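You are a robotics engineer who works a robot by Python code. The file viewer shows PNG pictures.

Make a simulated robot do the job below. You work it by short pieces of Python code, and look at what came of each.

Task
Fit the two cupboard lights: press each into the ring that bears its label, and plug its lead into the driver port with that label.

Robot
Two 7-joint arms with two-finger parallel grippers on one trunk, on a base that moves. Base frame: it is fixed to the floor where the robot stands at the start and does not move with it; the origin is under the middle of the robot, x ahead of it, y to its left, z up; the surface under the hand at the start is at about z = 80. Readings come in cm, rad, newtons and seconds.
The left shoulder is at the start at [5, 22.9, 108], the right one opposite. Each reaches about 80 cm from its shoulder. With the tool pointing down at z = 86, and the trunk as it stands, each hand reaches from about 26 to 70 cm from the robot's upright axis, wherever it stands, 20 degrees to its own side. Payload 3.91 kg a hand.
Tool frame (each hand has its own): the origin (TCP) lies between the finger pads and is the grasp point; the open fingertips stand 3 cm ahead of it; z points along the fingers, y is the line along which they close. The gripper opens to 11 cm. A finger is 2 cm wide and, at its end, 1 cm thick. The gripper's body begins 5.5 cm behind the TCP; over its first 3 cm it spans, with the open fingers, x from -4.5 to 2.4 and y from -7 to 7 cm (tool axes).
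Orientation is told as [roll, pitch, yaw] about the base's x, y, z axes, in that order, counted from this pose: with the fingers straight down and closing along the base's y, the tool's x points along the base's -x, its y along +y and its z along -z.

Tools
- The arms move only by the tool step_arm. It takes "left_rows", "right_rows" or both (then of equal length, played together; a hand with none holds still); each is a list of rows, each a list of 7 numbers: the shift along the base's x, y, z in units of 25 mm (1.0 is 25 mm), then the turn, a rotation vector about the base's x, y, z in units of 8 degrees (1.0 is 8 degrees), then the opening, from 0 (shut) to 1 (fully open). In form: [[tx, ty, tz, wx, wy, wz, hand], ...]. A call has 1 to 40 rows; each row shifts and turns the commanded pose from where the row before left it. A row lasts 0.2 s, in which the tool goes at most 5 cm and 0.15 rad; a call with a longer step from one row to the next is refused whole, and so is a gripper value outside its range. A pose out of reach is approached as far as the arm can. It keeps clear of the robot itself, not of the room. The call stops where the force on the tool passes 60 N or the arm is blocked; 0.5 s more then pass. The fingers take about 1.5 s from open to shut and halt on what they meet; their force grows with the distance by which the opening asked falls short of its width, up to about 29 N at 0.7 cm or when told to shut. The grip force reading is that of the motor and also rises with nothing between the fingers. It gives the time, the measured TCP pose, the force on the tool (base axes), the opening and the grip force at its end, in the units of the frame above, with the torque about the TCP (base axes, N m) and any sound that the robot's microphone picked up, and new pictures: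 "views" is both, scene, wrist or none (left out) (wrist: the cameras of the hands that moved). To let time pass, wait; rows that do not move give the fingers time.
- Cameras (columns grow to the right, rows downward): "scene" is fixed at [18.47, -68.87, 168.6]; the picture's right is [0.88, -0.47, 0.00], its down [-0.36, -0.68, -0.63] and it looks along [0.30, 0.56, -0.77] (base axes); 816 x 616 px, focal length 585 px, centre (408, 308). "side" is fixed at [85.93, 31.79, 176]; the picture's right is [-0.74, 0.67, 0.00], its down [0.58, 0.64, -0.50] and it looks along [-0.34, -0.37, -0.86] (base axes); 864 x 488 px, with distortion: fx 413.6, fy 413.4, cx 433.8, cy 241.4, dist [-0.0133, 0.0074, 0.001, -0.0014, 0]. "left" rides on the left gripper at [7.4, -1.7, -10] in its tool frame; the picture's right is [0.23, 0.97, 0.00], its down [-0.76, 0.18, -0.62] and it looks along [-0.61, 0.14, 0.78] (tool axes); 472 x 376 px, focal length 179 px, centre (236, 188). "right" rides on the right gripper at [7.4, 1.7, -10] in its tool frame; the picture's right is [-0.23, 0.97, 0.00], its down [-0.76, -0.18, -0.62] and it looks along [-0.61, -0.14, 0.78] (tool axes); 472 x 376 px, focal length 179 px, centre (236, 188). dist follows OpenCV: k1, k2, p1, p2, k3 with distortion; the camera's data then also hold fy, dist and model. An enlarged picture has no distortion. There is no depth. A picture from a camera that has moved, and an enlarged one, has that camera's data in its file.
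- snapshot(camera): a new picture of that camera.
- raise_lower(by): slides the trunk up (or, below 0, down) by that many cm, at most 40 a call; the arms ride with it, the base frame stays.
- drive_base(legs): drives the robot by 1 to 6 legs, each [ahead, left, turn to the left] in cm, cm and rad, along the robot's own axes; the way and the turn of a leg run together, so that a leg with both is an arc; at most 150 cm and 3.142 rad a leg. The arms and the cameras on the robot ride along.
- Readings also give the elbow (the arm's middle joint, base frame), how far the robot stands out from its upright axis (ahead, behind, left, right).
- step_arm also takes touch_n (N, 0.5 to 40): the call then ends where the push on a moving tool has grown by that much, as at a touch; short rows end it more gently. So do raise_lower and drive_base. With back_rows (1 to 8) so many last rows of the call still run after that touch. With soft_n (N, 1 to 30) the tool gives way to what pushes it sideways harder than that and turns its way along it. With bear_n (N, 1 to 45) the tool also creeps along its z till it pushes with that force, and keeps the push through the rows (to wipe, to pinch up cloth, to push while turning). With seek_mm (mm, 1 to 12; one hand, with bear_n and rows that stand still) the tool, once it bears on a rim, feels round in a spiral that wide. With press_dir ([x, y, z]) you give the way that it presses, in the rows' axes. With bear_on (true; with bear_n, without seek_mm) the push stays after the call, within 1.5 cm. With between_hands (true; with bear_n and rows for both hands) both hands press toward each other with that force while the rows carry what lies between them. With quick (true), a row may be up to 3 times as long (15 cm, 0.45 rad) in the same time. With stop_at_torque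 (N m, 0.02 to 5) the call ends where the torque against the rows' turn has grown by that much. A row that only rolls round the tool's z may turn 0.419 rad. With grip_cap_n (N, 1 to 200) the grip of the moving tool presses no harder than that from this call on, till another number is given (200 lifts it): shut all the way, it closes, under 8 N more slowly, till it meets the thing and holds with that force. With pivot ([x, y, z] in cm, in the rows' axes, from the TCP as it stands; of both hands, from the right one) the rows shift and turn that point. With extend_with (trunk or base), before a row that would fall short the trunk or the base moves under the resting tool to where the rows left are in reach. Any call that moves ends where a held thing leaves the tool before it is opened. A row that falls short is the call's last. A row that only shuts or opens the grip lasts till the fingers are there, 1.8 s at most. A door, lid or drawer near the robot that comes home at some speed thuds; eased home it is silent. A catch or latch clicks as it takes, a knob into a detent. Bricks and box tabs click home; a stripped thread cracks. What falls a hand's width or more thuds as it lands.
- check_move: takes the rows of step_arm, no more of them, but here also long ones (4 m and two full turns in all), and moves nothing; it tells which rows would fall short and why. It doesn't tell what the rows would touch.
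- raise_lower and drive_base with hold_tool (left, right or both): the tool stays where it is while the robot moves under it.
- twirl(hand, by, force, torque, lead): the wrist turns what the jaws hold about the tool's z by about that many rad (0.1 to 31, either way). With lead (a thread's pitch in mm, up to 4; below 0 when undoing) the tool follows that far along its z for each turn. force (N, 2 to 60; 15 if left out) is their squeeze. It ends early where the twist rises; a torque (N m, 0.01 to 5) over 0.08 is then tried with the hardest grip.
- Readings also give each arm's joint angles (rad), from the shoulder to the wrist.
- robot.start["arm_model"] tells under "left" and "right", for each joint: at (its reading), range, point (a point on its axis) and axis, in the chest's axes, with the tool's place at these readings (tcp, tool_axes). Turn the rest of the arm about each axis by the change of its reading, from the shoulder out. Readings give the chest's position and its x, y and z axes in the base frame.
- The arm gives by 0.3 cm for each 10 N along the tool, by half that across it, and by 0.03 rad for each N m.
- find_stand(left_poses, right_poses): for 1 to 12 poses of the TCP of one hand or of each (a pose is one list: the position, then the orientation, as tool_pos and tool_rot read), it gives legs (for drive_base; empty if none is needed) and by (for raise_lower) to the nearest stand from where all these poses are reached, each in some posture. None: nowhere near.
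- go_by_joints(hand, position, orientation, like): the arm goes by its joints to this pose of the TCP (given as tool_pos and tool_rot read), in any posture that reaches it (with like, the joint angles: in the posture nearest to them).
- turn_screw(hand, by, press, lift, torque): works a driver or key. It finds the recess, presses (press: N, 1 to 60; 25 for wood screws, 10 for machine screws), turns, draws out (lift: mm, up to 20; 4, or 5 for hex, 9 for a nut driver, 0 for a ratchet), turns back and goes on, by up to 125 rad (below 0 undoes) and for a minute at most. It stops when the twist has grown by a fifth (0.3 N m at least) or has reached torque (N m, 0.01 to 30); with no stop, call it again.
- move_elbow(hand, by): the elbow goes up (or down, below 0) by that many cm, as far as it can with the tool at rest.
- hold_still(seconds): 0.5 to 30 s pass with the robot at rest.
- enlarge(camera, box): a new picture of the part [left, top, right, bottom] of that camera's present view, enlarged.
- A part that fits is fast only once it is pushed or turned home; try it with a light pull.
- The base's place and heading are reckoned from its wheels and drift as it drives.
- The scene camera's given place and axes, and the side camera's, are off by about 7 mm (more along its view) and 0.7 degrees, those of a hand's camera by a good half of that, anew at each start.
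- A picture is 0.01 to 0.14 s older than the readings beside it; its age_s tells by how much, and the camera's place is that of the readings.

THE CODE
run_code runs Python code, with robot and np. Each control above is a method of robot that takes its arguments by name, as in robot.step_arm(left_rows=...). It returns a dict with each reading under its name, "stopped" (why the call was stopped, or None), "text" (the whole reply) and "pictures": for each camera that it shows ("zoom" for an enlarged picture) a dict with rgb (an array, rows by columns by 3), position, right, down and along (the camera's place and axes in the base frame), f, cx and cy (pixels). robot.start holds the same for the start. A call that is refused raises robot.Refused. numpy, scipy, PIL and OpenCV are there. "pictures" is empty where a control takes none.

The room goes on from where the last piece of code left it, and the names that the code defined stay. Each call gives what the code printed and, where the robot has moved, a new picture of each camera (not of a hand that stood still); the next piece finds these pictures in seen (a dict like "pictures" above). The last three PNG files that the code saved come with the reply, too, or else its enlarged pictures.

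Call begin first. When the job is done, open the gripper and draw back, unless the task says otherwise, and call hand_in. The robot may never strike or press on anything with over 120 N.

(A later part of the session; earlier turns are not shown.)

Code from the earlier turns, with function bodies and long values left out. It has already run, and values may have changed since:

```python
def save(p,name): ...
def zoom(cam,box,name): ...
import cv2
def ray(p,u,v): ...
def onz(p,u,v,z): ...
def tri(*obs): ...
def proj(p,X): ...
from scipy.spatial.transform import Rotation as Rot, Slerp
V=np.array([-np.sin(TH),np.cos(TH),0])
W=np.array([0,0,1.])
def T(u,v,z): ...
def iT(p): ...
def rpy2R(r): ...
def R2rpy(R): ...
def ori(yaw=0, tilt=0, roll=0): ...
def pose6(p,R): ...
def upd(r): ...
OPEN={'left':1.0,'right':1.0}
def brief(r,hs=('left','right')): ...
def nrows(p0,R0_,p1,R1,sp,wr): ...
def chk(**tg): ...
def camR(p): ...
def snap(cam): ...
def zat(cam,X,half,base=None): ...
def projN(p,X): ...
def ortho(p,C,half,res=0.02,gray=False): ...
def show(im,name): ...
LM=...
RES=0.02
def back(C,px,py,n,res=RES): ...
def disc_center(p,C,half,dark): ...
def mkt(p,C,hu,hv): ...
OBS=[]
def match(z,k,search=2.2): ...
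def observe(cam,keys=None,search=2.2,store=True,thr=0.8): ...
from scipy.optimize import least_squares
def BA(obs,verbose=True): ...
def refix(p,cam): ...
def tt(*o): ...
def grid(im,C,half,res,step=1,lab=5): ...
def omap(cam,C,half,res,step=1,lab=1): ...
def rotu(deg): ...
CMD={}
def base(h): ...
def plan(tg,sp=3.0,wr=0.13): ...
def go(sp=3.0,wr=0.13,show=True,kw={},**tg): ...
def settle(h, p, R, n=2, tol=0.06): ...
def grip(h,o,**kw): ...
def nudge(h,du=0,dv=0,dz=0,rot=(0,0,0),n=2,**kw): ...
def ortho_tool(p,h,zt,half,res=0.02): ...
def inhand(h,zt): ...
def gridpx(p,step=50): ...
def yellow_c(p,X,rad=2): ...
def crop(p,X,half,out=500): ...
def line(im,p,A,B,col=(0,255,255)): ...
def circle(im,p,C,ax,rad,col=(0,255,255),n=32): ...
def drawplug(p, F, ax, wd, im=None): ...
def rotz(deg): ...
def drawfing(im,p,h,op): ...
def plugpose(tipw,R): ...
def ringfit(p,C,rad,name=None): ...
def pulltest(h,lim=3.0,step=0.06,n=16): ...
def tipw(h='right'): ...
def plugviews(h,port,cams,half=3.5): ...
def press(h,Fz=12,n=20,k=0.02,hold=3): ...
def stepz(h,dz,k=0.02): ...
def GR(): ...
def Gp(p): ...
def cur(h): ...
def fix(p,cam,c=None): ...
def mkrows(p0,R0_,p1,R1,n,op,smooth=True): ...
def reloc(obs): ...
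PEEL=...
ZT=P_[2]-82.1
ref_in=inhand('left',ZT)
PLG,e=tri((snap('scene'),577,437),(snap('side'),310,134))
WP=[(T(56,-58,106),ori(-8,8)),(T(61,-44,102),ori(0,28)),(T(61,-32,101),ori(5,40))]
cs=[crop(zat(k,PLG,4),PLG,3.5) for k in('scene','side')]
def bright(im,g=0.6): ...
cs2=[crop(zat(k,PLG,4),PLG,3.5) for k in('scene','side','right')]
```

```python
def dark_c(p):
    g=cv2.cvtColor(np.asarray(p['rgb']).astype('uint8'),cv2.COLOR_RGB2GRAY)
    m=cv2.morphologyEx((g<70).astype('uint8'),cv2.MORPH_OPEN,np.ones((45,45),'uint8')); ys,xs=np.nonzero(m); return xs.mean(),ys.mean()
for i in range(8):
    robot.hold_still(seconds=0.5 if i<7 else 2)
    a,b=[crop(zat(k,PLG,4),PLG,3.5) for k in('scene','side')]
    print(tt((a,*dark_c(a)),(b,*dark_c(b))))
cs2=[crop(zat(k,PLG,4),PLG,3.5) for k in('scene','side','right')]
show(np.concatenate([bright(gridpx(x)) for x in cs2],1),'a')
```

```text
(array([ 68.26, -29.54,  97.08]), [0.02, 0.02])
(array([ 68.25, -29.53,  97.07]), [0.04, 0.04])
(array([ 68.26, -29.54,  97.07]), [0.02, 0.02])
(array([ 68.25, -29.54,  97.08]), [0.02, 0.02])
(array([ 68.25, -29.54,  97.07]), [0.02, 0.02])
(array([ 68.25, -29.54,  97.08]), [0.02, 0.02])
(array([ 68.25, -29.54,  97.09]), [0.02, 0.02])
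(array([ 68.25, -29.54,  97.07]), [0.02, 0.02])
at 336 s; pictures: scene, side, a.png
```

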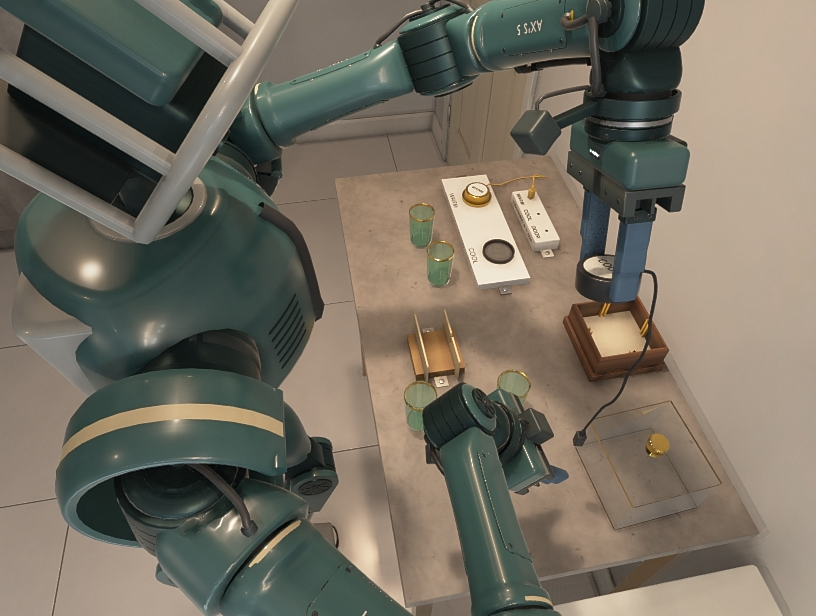

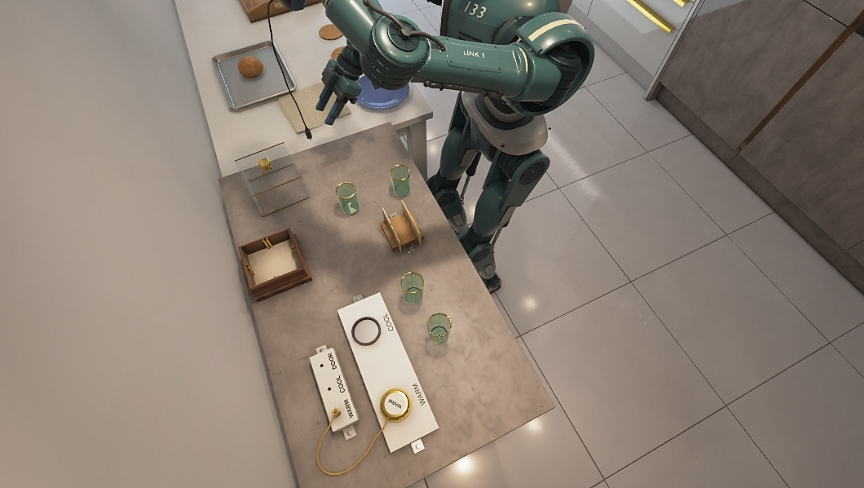

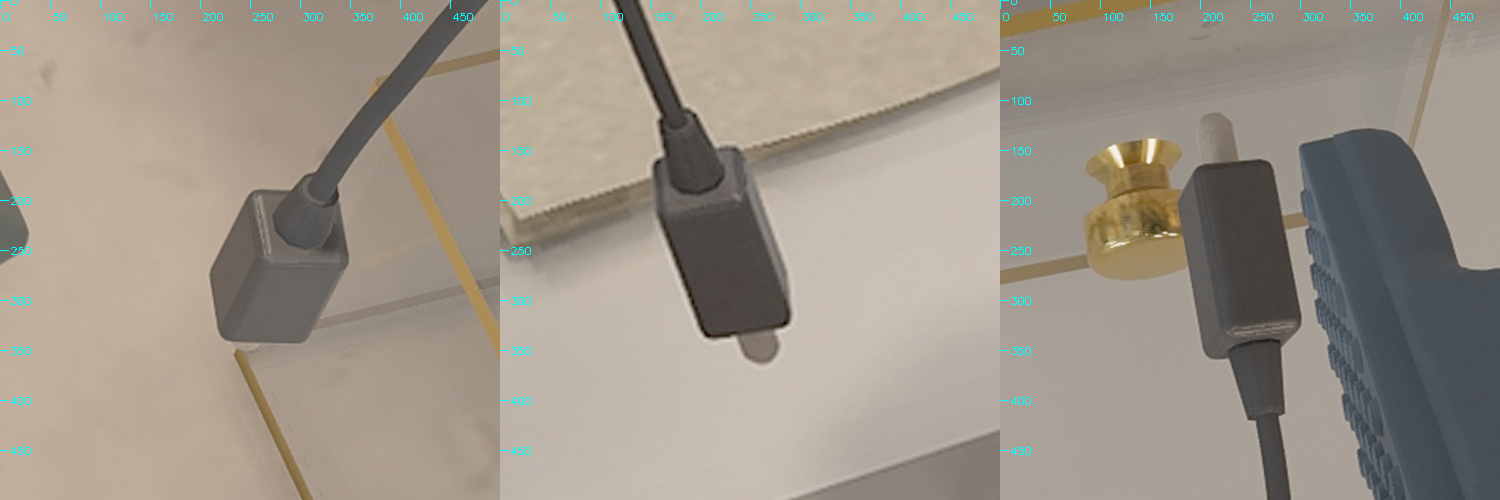

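```python
tip,e1=tri((cs2[0],245,338),(cs2[1],262,353),(cs2[2],213,114)); rear,e2=tri((cs2[0],320,190),(cs2[1],176,119),(cs2[2],267,415))
print(iT(tip),iT(rear),e1,e2,np.linalg.norm(tip-rear))
ax=(tip-rear)/np.linalg.norm(tip-rear); print(iT(ax))
F=tip-ax*1.0
show(bright(np.concatenate([np.concatenate([drawplug(x,F,ax,rotz(y)@V) for x in cs2],1) for y in(-8,-16)],0)),'a')
```

```text
[ 68.21 -29.41  94.89] [ 68.21 -29.42  99.42] [0.08, 0.07, 0.13] [0.07, 0.05, 0.1] 4.530011037514148
[-0.  0. -1.]
at 336 s; pictures: a.png
```

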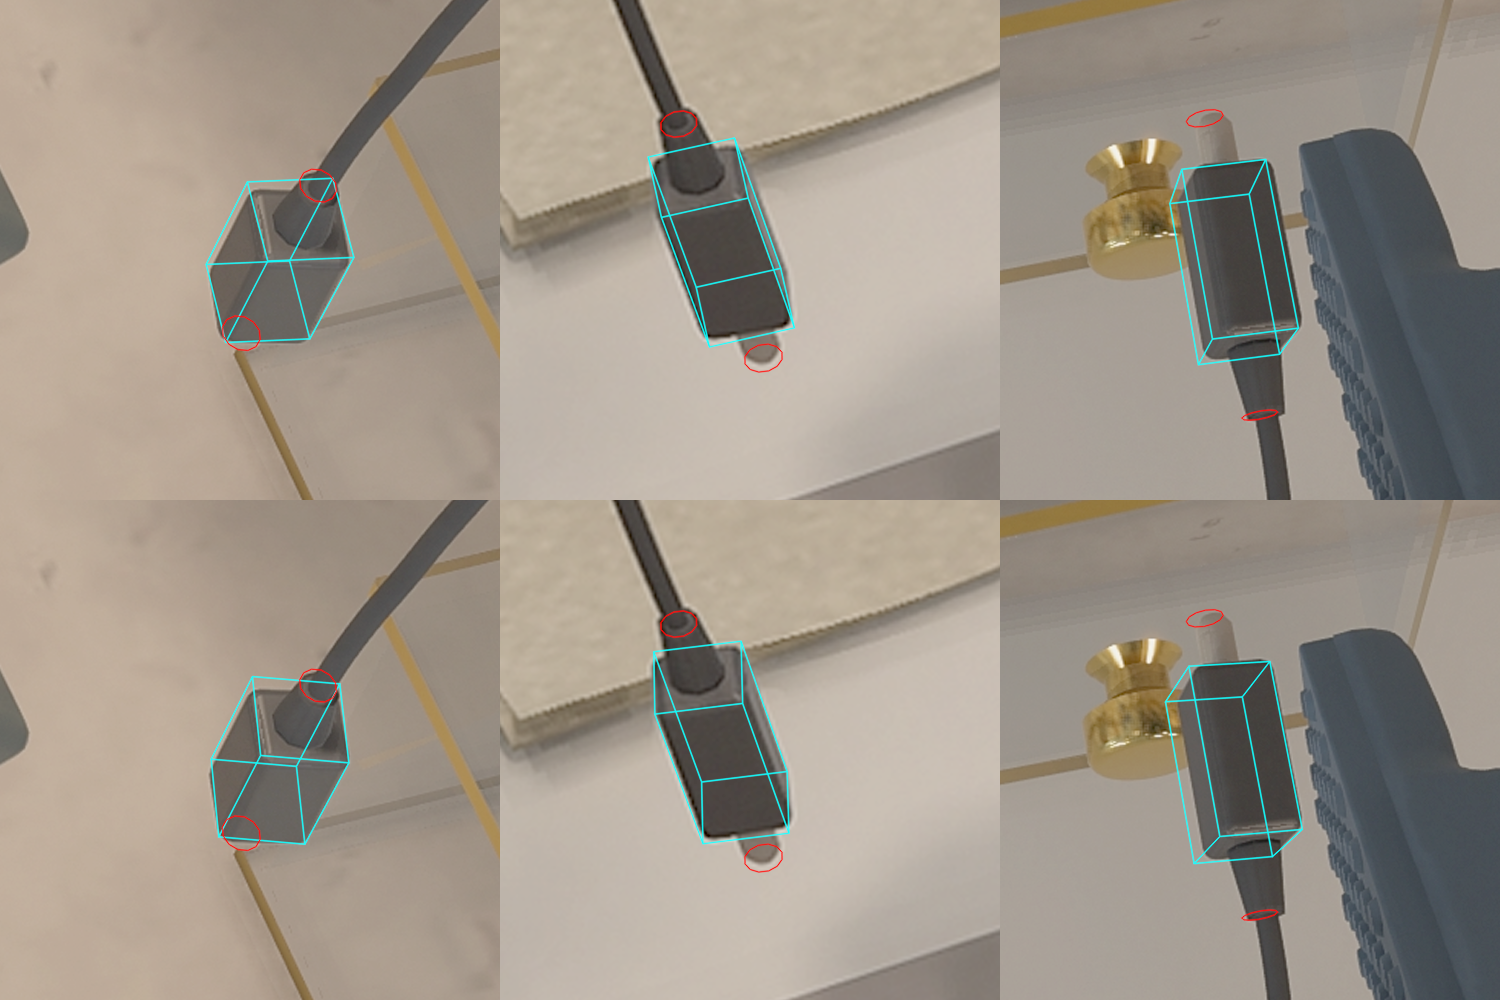

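```python
RG=ori(-5,40); Pp=T(68.21,-29.33,97.52); G=Pp-2.2*RG[:,2]; print(iT(G))
pre=G-T(4.5*np.cos(np.radians(-5)),4.5*np.sin(np.radians(-5)),0)
chk(right=[(pre,RG),(G,RG)])
r=go(right=(pre,RG),sp=1.5); r=go(right=(G,RG),sp=1.0)
r=upd(robot.hold_still(seconds=1.5)); brief(r,['right'])
cs=[crop(zat(k,Pp,4),Pp,4) for k in('scene','side','right')]
show(bright(np.concatenate([drawfing(drawplug(x,F,-W,rotz(-11)@V),x,'right',4.97) for x in cs],1)),'a')
```

```text
[ 66.8  -29.21  99.21]
every row is in reach
t=337.1 stopped=None
 right uvz=[ 62.29 -28.87  99.13] zdir=[ 0.64 -0.06 -0.77] F=[-0.5   0.26  0.8 ] M=[ 0.01  0.01 -0.04] open=4.96 gf=0.0 q=[ 1.34  0.63 -1.79  2.21 -2.63  1.53 -1.36]
 chest=[ 19.57 -16.74 125.83]
 right joints allow a turn about the tool's z of: [4.712, -2.269] | stops so far: 1
t=339.1 stopped=None
 right uvz=[ 66.78 -29.26  99.13] zdir=[ 0.64 -0.06 -0.77] F=[-0.65  0.74 -0.1 ] M=[-0.03 -0.03 -0.01] open=4.96 gf=0.1 q=[ 1.36  0.63 -1.77  2.07 -2.59  1.42 -1.46]
 chest=[ 19.56 -16.75 125.83]
 right joints allow a turn about the tool's z of: [4.887, -2.094] | stops so far: 1
t=340.6 stopped=None
 right uvz=[ 66.77 -29.26  99.13] zdir=[ 0.64 -0.06 -0.77] F=[ 0.9   0.49 -0.5 ] M=[-0.04 -0.02 -0.02] open=4.96 gf=0.0 q=[ 1.36  0.63 -1.77  2.07 -2.59  1.42 -1.46]
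 chest=[ 19.57 -16.74 125.83]
 stops so far: 1
at 341 s; pictures: scene, right, side, a.png
```

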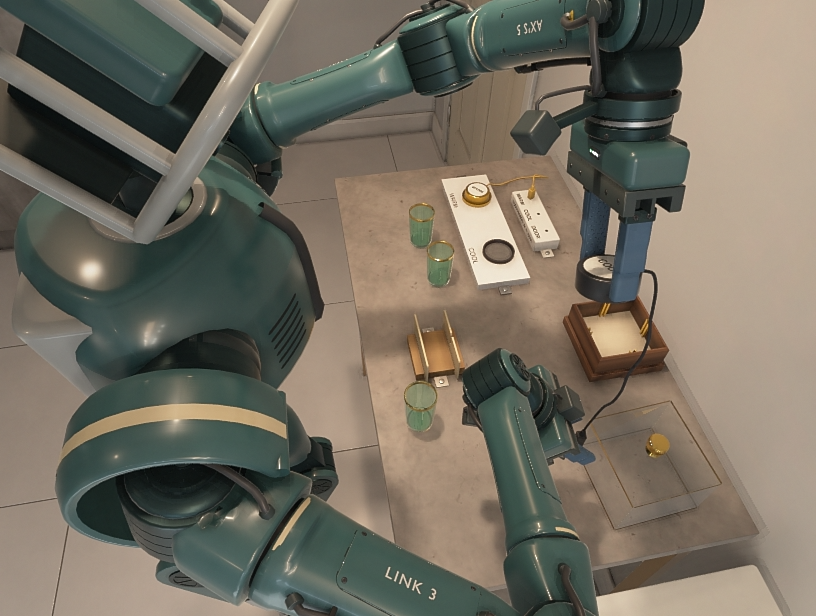

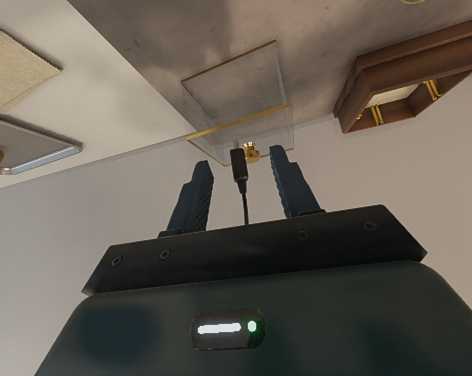

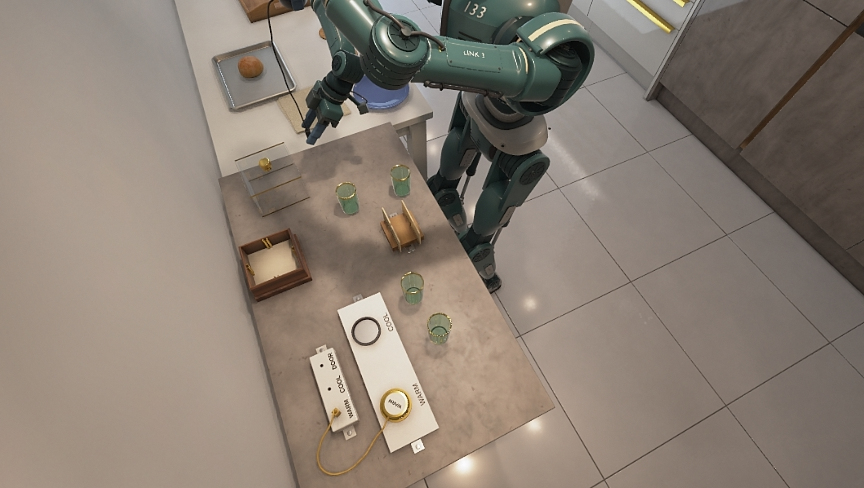

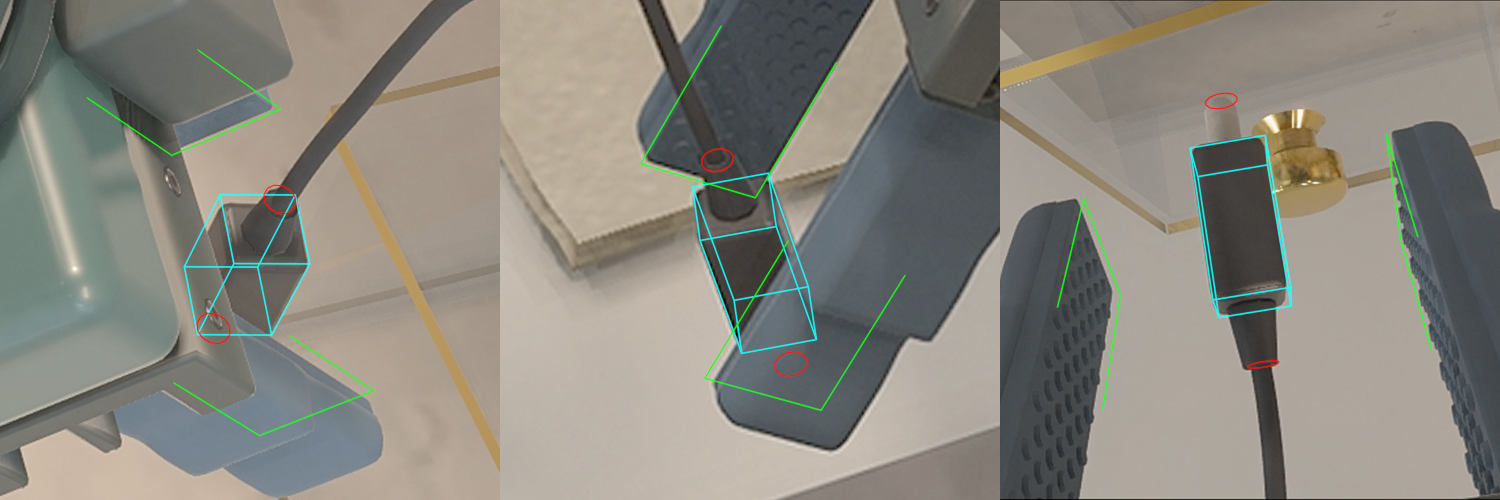

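```python
r=upd(robot.step_arm(right_rows=[[0]*6+[o] for o in (0.3,0.2,0.14,0.0,0.0)])); OPEN['right']=0.0; brief(r,['right'])
P_,R_=cur('right'); TIP=R_.T@(tip-P_); print(TIP); TIP[1]=0.0; AXT=R_.T@(-W)
cs=[crop(zat(k,Pp,4),Pp,4) for k in('scene','side','right')]
show(bright(np.concatenate([drawplug(x,F,-W,rotz(-5)@V) for x in cs],1)),'a')
if 0.95<r['right_opening']<1.3:
    L1=(T(64,-10,122),rotz(-10)@rotu(-8)@ori()); R1=plugpose(T(68,-29,98),ori(5,40))
    chk(left=[L1],right=[R1])
    r=go(left=L1,right=R1,sp=1.5)
    show(zat('scene',T(68,-20,108),20)['rgb'],'b')
```

```text
t=342.6 stopped=None
 right uvz=[ 66.78 -29.25  99.12] zdir=[ 0.64 -0.06 -0.77] F=[-0.49  0.58  0.2 ] M=[-0.03  0.01  0.04] open=1.10 gf=29.1 q=[ 1.36  0.63 -1.77  2.07 -2.59  1.42 -1.46]
 chest=[ 19.57 -16.74 125.83]
 right joints allow a turn about the tool's z of: [4.887, -2.094] | stops so far: 1
[ 1.62 -0.02  4.16]
every row is in reach
t=347.9 stopped=None
 left uvz=[ 64.09  -9.84 121.91] zdir=[-0.02 -0.14 -0.99] F=[0.4  0.75 0.  ] M=[0.01 0.01 0.  ] open=5.37 gf=28.9 q=[ 1.69  0.5  -1.26  1.67 -1.35  1.8  -2.07]
 right uvz=[ 66.61 -29.   102.24] zdir=[ 0.64  0.05 -0.77] F=[-0.04 -0.54 -0.8 ] M=[-0.02 -0.02  0.03] open=1.10 gf=29.0 q=[ 1.44  0.71 -1.75  2.13 -2.51  1.31 -1.62]
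 chest=[ 19.69 -16.68 126.2 ]
 left joints allow a turn about the tool's z of: [0.873, -5.236] | right joints allow a turn about the tool's z of: [5.236, -1.92] | stops so far: 1
at 348 s; pictures: scene, right, left, side, a.png, b.png
```

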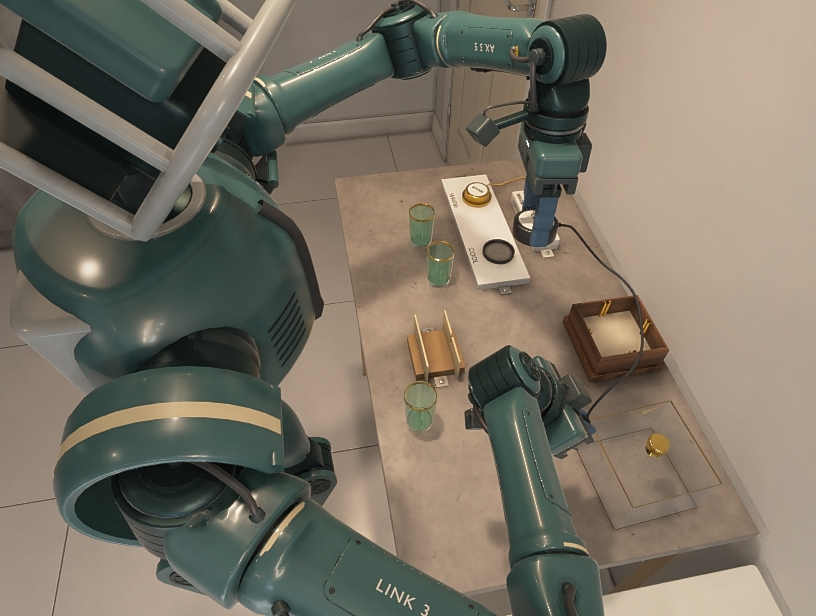

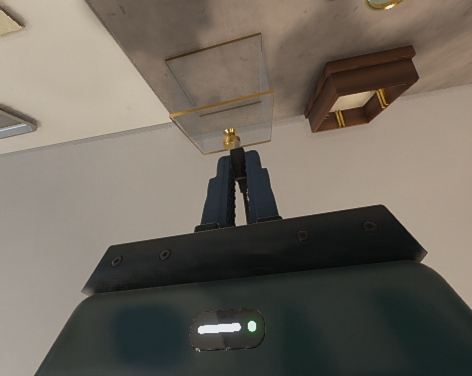

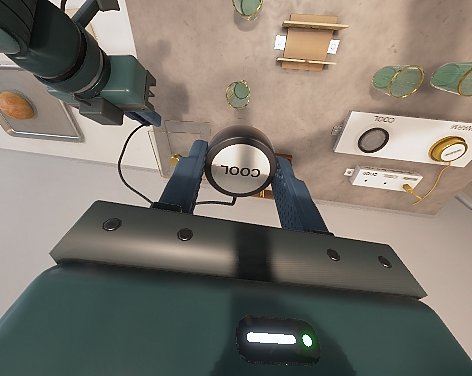

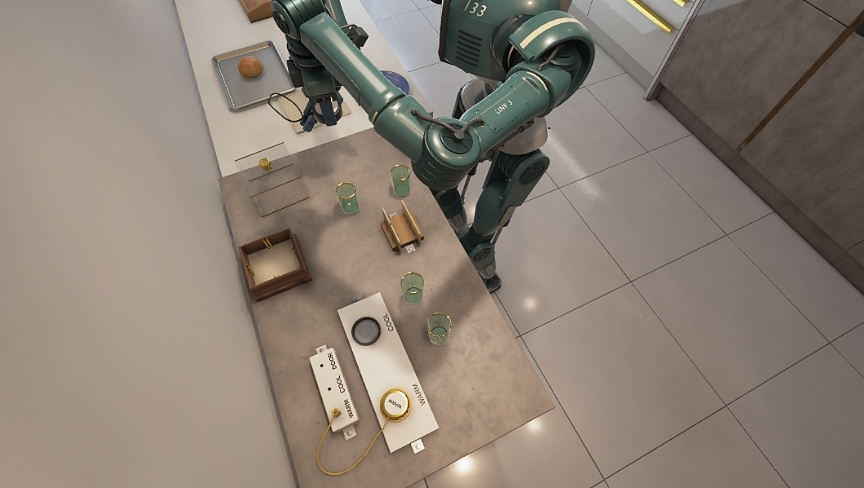

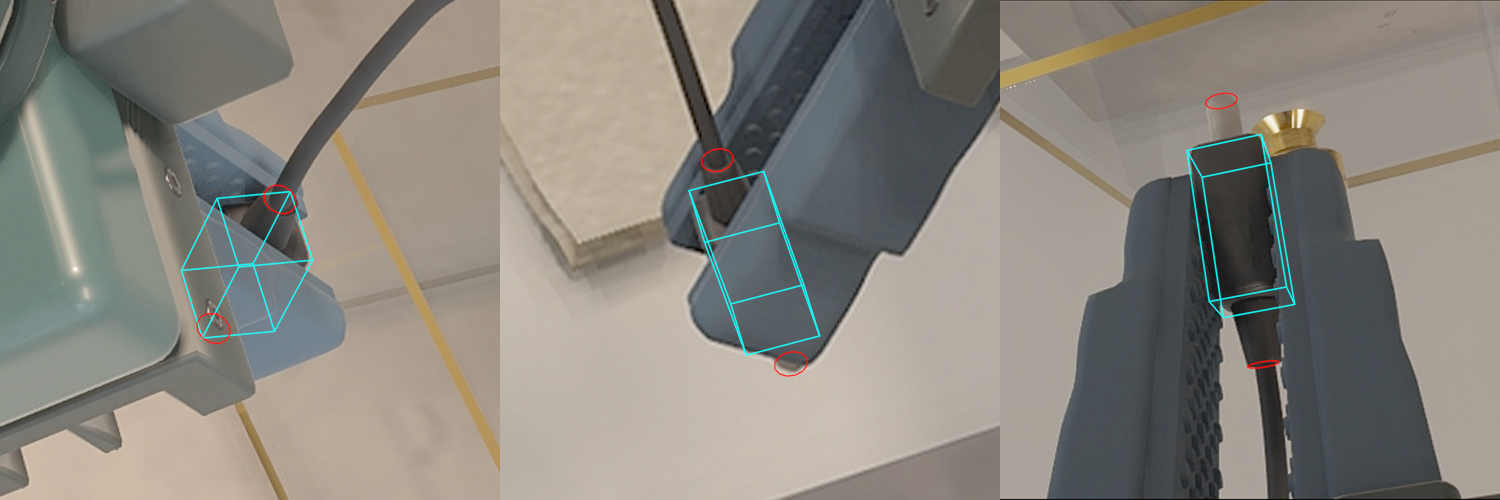

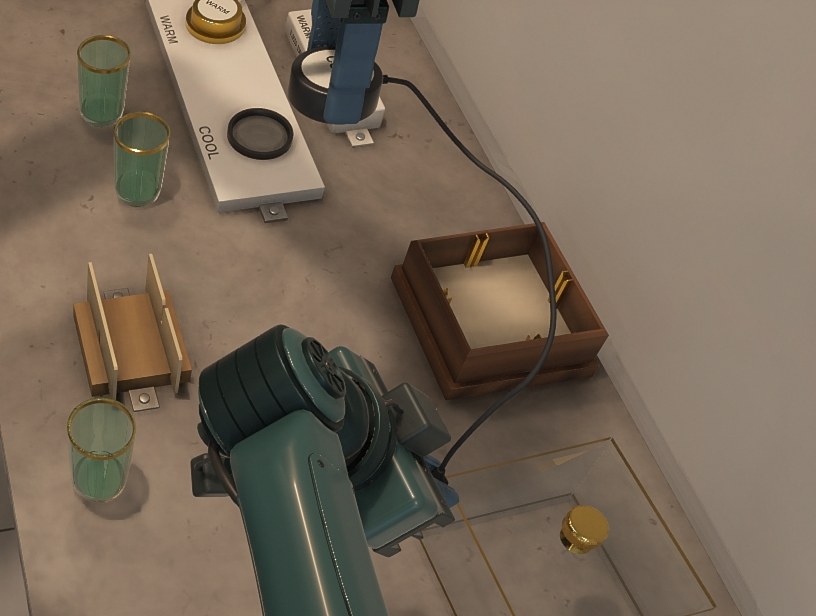

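```python
r=upd(robot.drive_base(legs=[[0,33,0.014],[2,0,0]])); CMD.clear(); brief(r); print(r['robot x, y, heading'])
OBS.clear()
observe('left',['tc','tw','pc','pd','dd','dw'],search=2.0,thr=0.8); observe('right',['tc','tw','pc','pd','dd','dw'],search=2.0,thr=0.8)
GX=reloc(OBS)
print(iT(cur('left')[0]),iT(cur('right')[0]))
```

```text
t=352.1 stopped=None
 left uvz=[ 66.2   23.35 121.87] zdir=[-0.02 -0.14 -0.99] F=[-0.15  0.16 -0.2 ] M=[-0.01  0.05 -0.01] open=5.37 gf=28.8 q=[ 1.69  0.5  -1.26  1.67 -1.35  1.8  -2.07]
 right uvz=[ 69.07   4.12 102.23] zdir=[ 0.64  0.06 -0.77] F=[-0.54 -0.27  0.  ] M=[-0.01  0.04  0.03] open=1.10 gf=29.5 q=[ 1.44  0.71 -1.75  2.14 -2.52  1.31 -1.62]
 chest=[ 22.07  15.62 126.21]
 stops so far: 1
[25.53, 8.3, -0.295]
left tc(0.98)[-0.2  -0.52] tw(0.92)[-0.22 -0.48]
right pc(0.99)[ 0.28 -0.36] pd(1.00)[ 0.24 -0.42] dd(0.98)[ 0.22 -0.42] dw(0.98)[ 0.28 -0.3 ]
G [ 0.09 -0.03] 0.03967930201111166 res [ 0.01  0.31 -0.11  0.34 -0.01 -0.13  0.01 -0.11  0.   -0.1  -0.02 -0.13]
[ 66.12  23.83 121.87] [ 69.     4.6  102.23]
at 352 s; pictures: scene, right, left, side, 887_zoom.png, 888_zoom.png, 889_zoom.png
```

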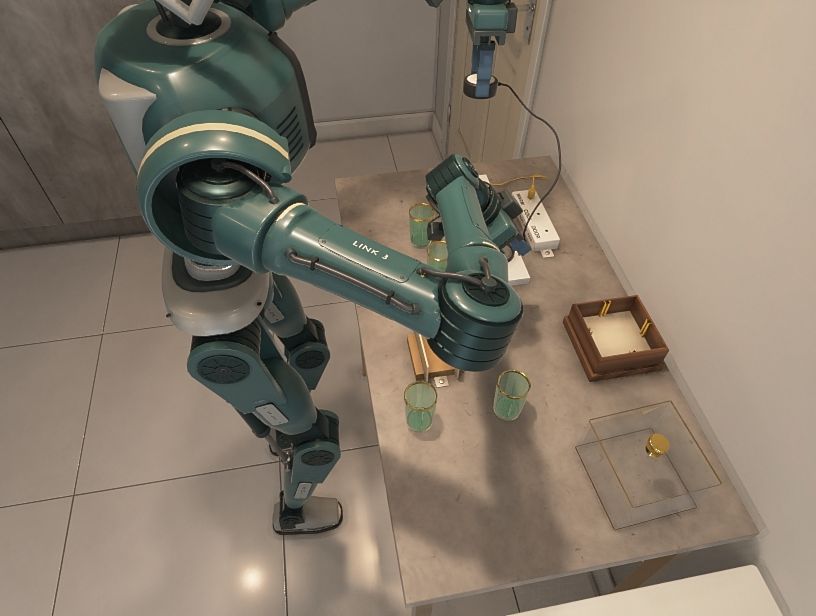

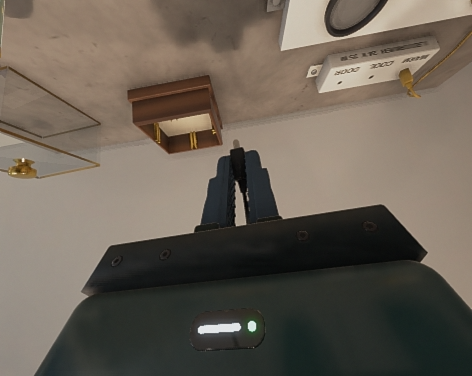

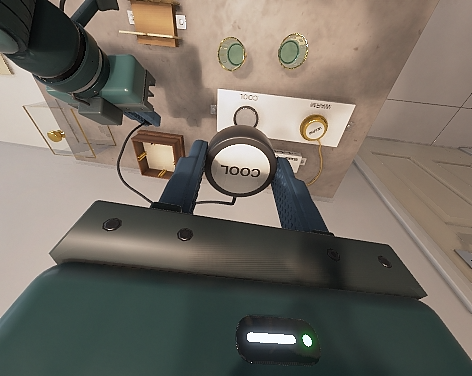

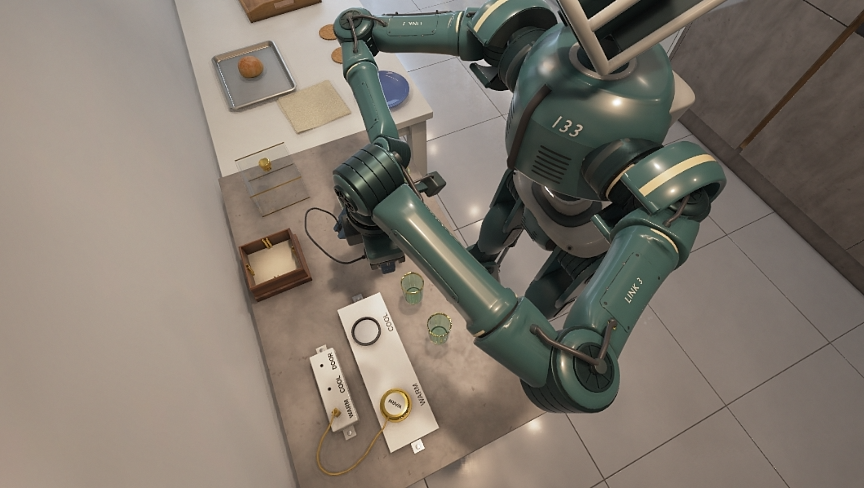

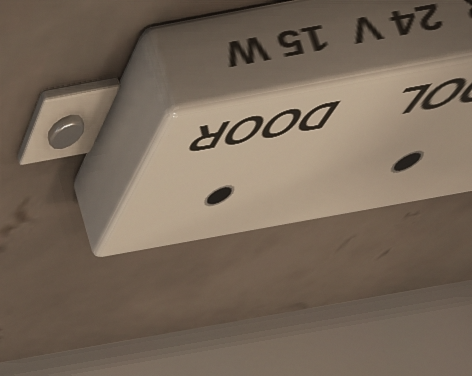

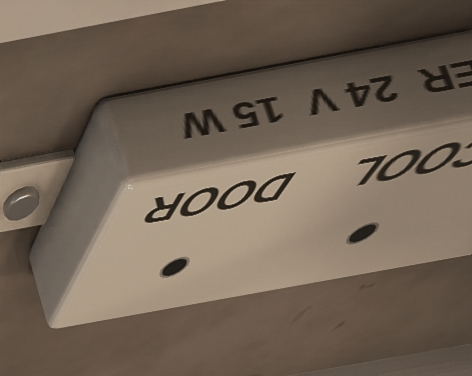

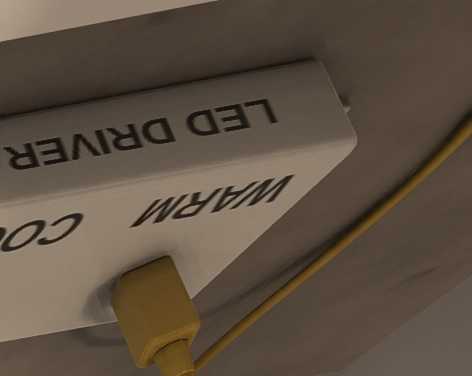

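```python
z=zat('side',T(73.73,21.27,82.4),5)
im=ortho(z,T(73.73,21.27,82.4),4.5,0.02,True); 
RC0=T(73.73,21.27,82.4)
g=cv2.GaussianBlur(im,(0,0),1); m=(g<105).astype('uint8'); cs_,_=cv2.findContours(m,cv2.RETR_EXTERNAL,cv2.CHAIN_APPROX_NONE); e=cv2.fitEllipse(max(cs_,key=cv2.contourArea)); print(iT(back(RC0,e[0][0],e[0][1],im.shape[0]//2)),np.array(e[1])*0.02)
RQ=ori(-15)
L2=(T(73.73,21.27,104),RQ); R2=plugpose(T(78,2,95),ori(15,40))
chk(left=[L2,(T(73.73,21.27,86),RQ)],right=[R2,plugpose(T(78,3,92),ori(15,40))])
r=go(left=L2,right=R2,sp=1.5)
RC=RC0
z=crop(zat('left',RC,6),RC,5); im0=ringfit(z,RC,3.4)
observe('left',['tc','pc','pd','dd'],search=1.0,store=False,thr=0.6)
r=go(left=(T(73.73,21.27,92),RQ),right=plugpose(T(78,3,92),ori(15,40)),sp=1.5)
z=crop(zat('left',RC,6),RC,5); im1=ringfit(z,RC,3.4)
observe('left',['tc','pc','pd','dd'],search=1.0,store=False,thr=0.6)
show(bright(np.concatenate([im0,im1],1)),'a')
show(bright(np.concatenate([ref_in,inhand('left',ZT)],1)),'b')
```

```text
[73.81 21.44 82.4 ] [6.91 7.25]
every row is in reach
t=356.8 stopped=None
 left uvz=[ 73.9   20.98 104.04] zdir=[ 0. -0. -1.] F=[ 0.6  -0.23 -0.2 ] M=[0.01 0.01 0.02] open=5.37 gf=28.7 q=[ 1.5   0.3  -1.55  1.34 -1.64  1.55 -2.36]
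 right uvz=[76.5   1.65 99.23] zdir=[ 0.62  0.16 -0.77] F=[-0.38 -0.12  0.  ] M=[-0.01 -0.   -0.02] open=1.10 gf=28.8 q=[ 1.42  0.75 -1.78  1.85 -2.43  0.93 -1.96]
 chest=[ 21.78  15.79 126.09]
 left joints allow a turn about the tool's z of: [0.524, -5.411] | right joints allow a turn about the tool's z of: [5.934, -1.745] | stops so far: 1
left tc(0.98)[-0.12 -0.22]
t=360.0 stopped=None
 left uvz=[73.81 21.19 92.04] zdir=[ 0.  0. -1.] F=[ 0.68 -0.84 -0.5 ] M=[ 0.04 -0.03  0.03] open=5.37 gf=28.1 q=[ 1.31  0.26 -1.65  1.22 -1.76  1.35 -2.4 ]
 right uvz=[76.69  2.64 96.3 ] zdir=[ 0.62  0.17 -0.76] F=[ 0.14 -0.79  0.3 ] M=[-0.    0.01  0.03] open=1.10 gf=29.5 q=[ 1.36  0.7  -1.79  1.79 -2.5   0.9  -1.92]
 chest=[ 21.78  15.79 126.09]
 left joints allow a turn about the tool's z of: [0.524, -5.76] | right joints allow a turn about the tool's z of: [5.76, -1.745] | stops so far: 1
left tc(0.97)[-0.02 -0.08] pd(1.00)[-0.14 -0.12]
at 360 s; pictures: scene, right, left, side, a.png, b.png
```

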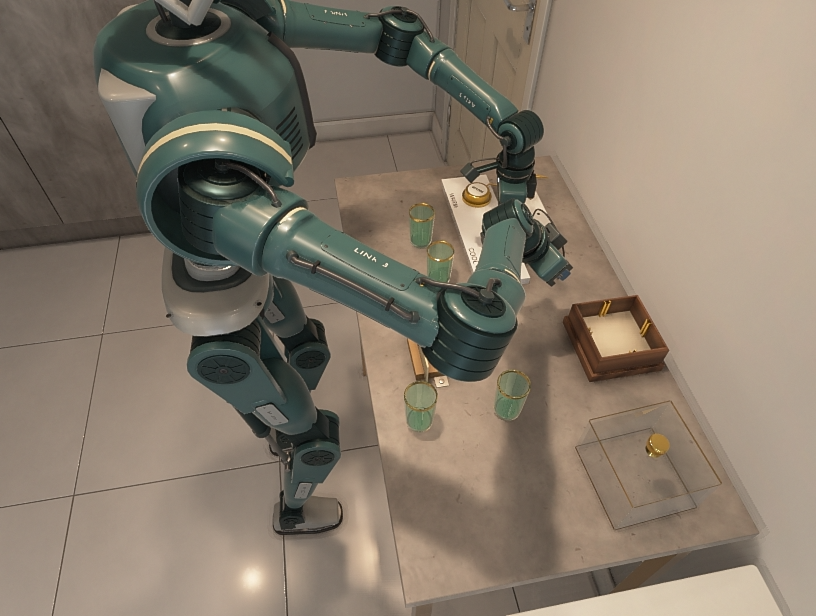

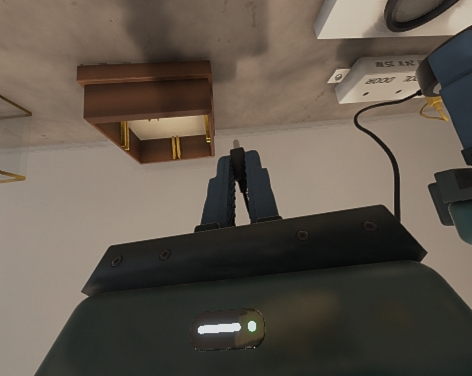

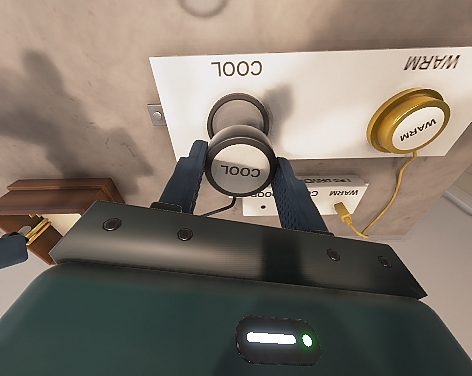

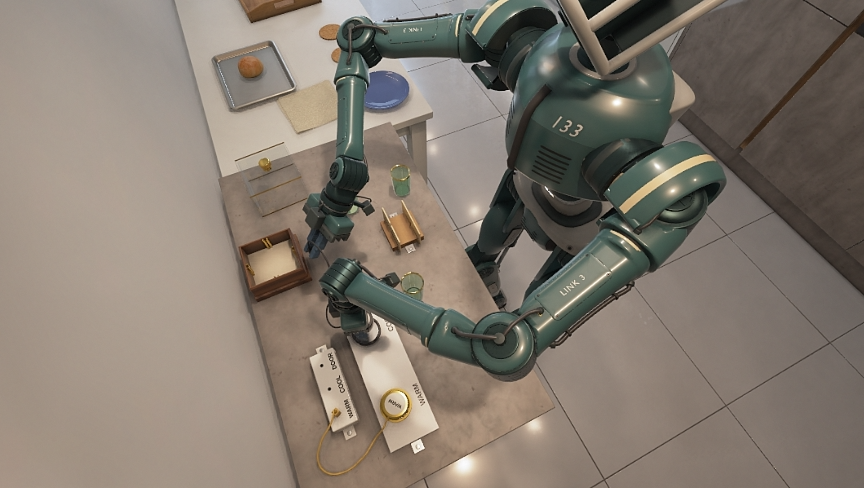

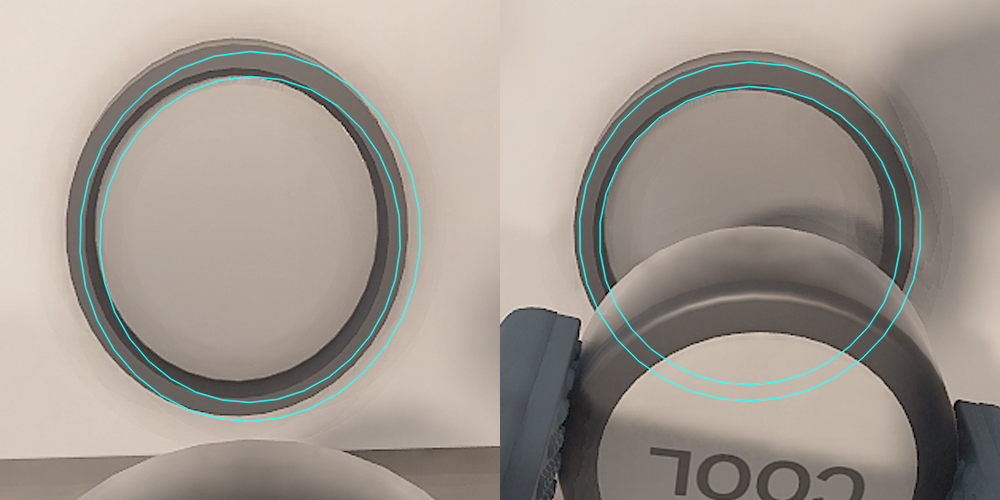

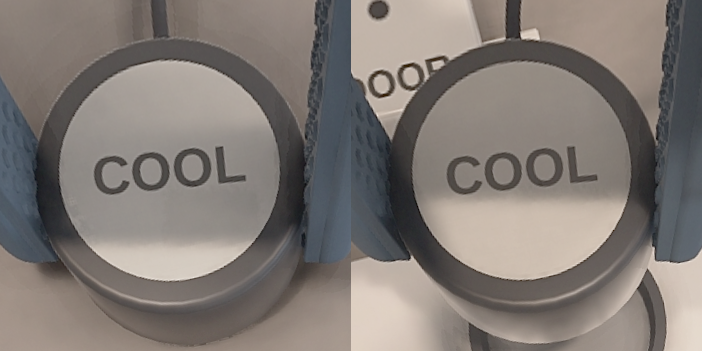

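```python
def label3d(h):
    P,R=cur(h); C=P+ZT*R[:,2]; z=zat(h,C,5); g=cv2.GaussianBlur(ortho(z,C,3.2,RES,True),(0,0),1.0); n=g.shape[0]//2
    pts=[]
    for t in np.linspace(0,2*np.pi,72,endpoint=False):
        rr=np.arange(98,124,0.5); xs=n+rr*np.cos(t); ys=n+rr*np.sin(t)
        v=cv2.remap(g.astype('float32'),xs[None].astype('float32'),ys[None].astype('float32'),cv2.INTER_LINEAR)[0]
        i=np.argmin(np.diff(v)); pts.append((xs[i],ys[i]))
    pts=np.array(pts); s=least_squares(lambda q:np.hypot(pts[:,0]-q[0],pts[:,1]-q[1])-q[2],[n,n,110],loss='cauchy',f_scale=1).x
    Cc=back(C,s[0],s[1],n); return z['position']+(Cc-z['position'])*2.2/(s[2]*RES)
def lmoff(h,keys):
    o=[]
    for k in keys:
        z=zat(h,LM[k],5)
        if z is None: continue
        X,s=match(z,k,1.0)
        if s>0.85: o.append(X-LM[k])
    return np.mean(o,0),len(o)
r=go(left=(T(73.68,21.2,87.0),RQ),sp=1.0)
r=upd(robot.hold_still(seconds=0.5))
lb=label3d('left'); off,n_=lmoff('left',['tc','pd','pc']); print('label',iT(lb),'off',iT(off),n_,'true label',iT(lb-off),'ring',iT(RC))
print(np.degrees(iT(Rot.from_matrix(cur('left')[1]@RQ.T).as_rotvec())))
z=crop(zat('left',RC,6),RC,5); show(bright(ringfit(z,RC+off,3.4)),'a')
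show(zat('side',T(79,14,90),14)['rgb'],'b')
```

```text
t=362.0 stopped=None
 left uvz=[73.8  21.1  87.11] zdir=[ 0.  0. -1.] F=[-0.16 -0.15 -1.1 ] M=[ 0.01  0.01 -0.02] open=5.37 gf=28.6 q=[ 1.23  0.21 -1.68  1.11 -1.8   1.26 -2.45]
 chest=[ 21.78  15.78 126.09]
 left joints allow a turn about the tool's z of: [0.524, -5.585] | stops so far: 1
label [74.03 21.19 85.47] off [-0.02 -0.1   0.  ] 1 true label [74.05 21.29 85.47] ring [73.73 21.27 82.4 ]
[-0.11  0.03  0.03]
at 362 s; pictures: scene, left, side, a.png, b.png
```

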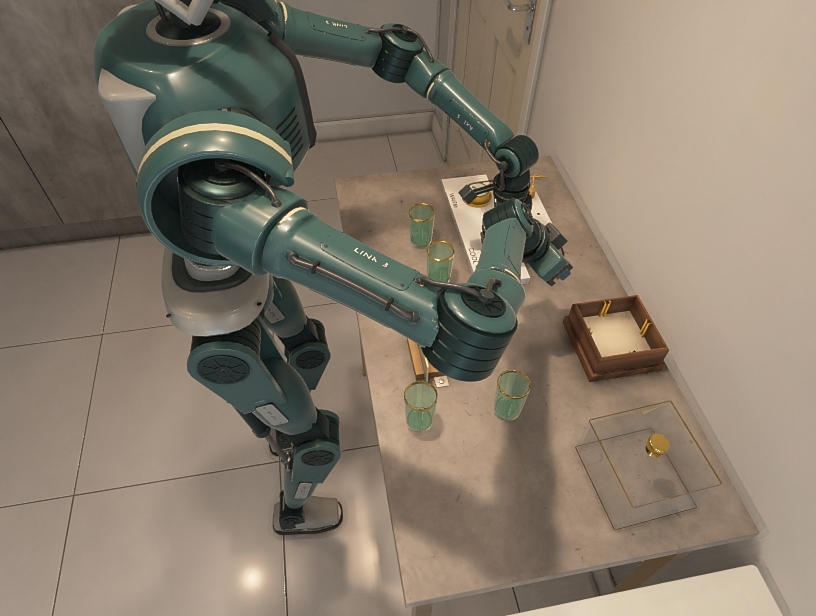

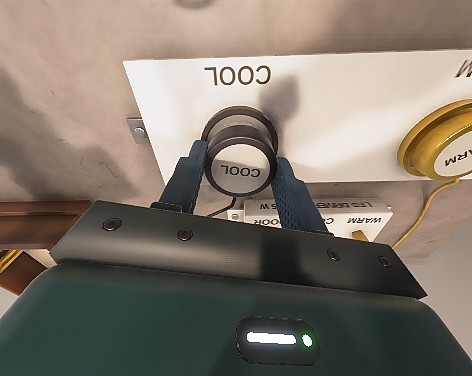

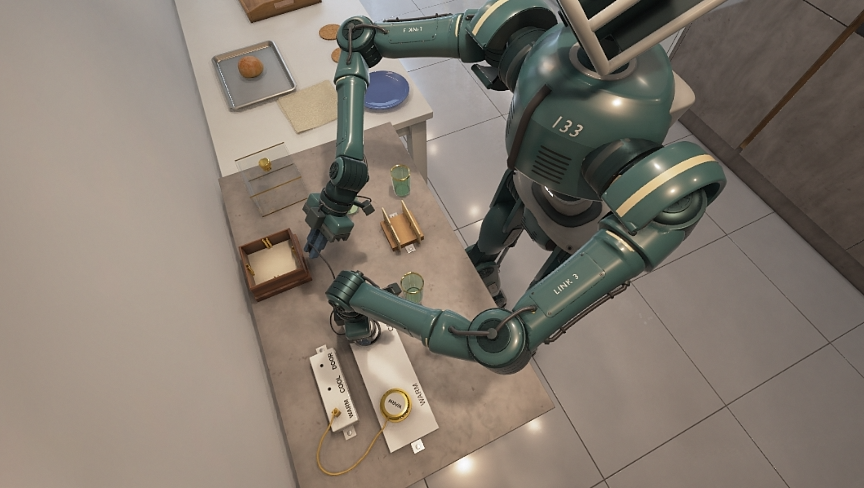

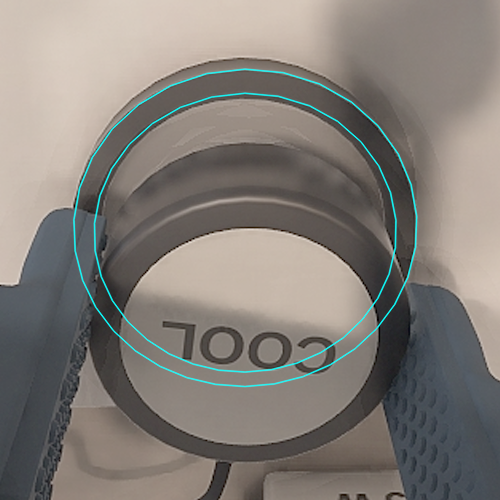

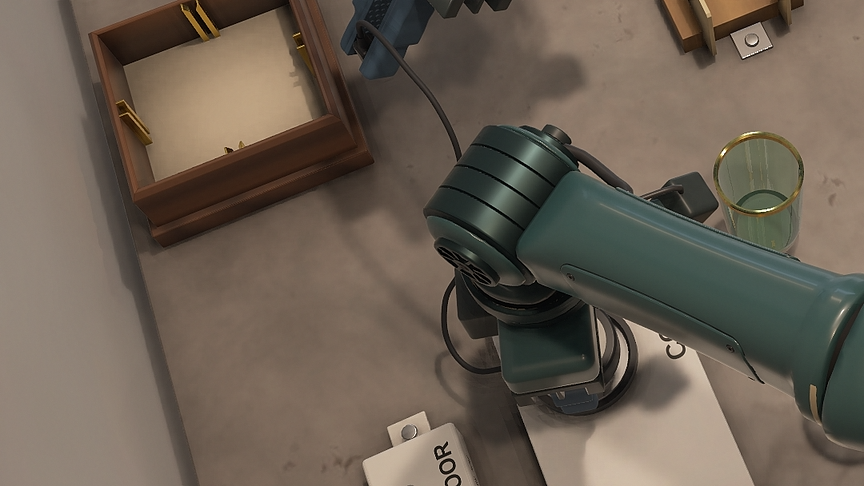

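```python
r=nudge('left',-0.3,-0.02,-0.3,n=3)
lb=label3d('left'); off,n_=lmoff('left',['tc','pd','pc']); print('true label',iT(lb-off),'ring',iT(RC))
d=iT(RC-(lb-off))
r=nudge('left',float(np.clip(d[0],-.15,.15)),float(np.clip(d[1],-.15,.15)),-0.15,n=2)
lb=label3d('left'); off,n_=lmoff('left',['tc','pd','pc']); print('true label',iT(lb-off),'ring',iT(RC))
r=nudge('left',0,0,-1.5,n=24,touch_n=5)
lb=label3d('left'); off,n_=lmoff('left',['tc','pd','pc']); print('true label',iT(lb-off),'ring',iT(RC))
show(bright(zat('left',RC,6)['rgb']),'a')
```

```text
t=363.3 stopped=None
 left uvz=[73.36 21.13 86.88] zdir=[ 0. -0. -1.] F=[ 0.82  0.05 -1.3 ] M=[0.03 0.02 0.  ] open=5.37 gf=28.7 q=[ 1.23  0.22 -1.69  1.13 -1.8   1.26 -2.43]
 chest=[ 21.77  15.78 126.09]
 left joints allow a turn about the tool's z of: [0.524, -5.585] | stops so far: 1
true label [73.56 21.26 85.26] ring [73.73 21.27 82.4 ]
t=364.2 stopped=None
 left uvz=[73.46 21.   86.59] zdir=[ 0. -0. -1.] F=[-0.2  -0.38 -0.3 ] M=[-0.    0.01  0.  ] open=5.37 gf=28.6 q=[ 1.22  0.21 -1.69  1.11 -1.8   1.25 -2.44]
 chest=[ 21.77  15.79 126.09]
 left joints allow a turn about the tool's z of: [0.524, -5.585] | stops so far: 1
true label [73.71 21.25 84.82] ring [73.73 21.27 82.4 ]
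t=368.7 stopped=stopped in row 20 (left hand): the force on the tool changed by as much as was asked; the commanded pose now lies on the row's line, as far along as the tool got
 left uvz=[73.48 21.11 85.73] zdir=[ 0.  0. -1.] F=[-0.68  0.52  0.3 ] M=[0.05 0.01 0.01] open=5.37 gf=28.9 q=[ 1.21  0.2  -1.7   1.09 -1.81  1.24 -2.45]
 chest=[ 21.76  15.78 126.09]
 left joints allow a turn about the tool's z of: [0.524, -5.76] | heard: snap | stops so far: 1 | stopped in row 20 (left hand): the force on the tool changed by as much as was asked; the commanded pose now lies on the row's line, as far along as the tool got
true label [73.7  21.23 84.17] ring [73.73 21.27 82.4 ]
at 369 s; pictures: scene, left, side, a.png
```

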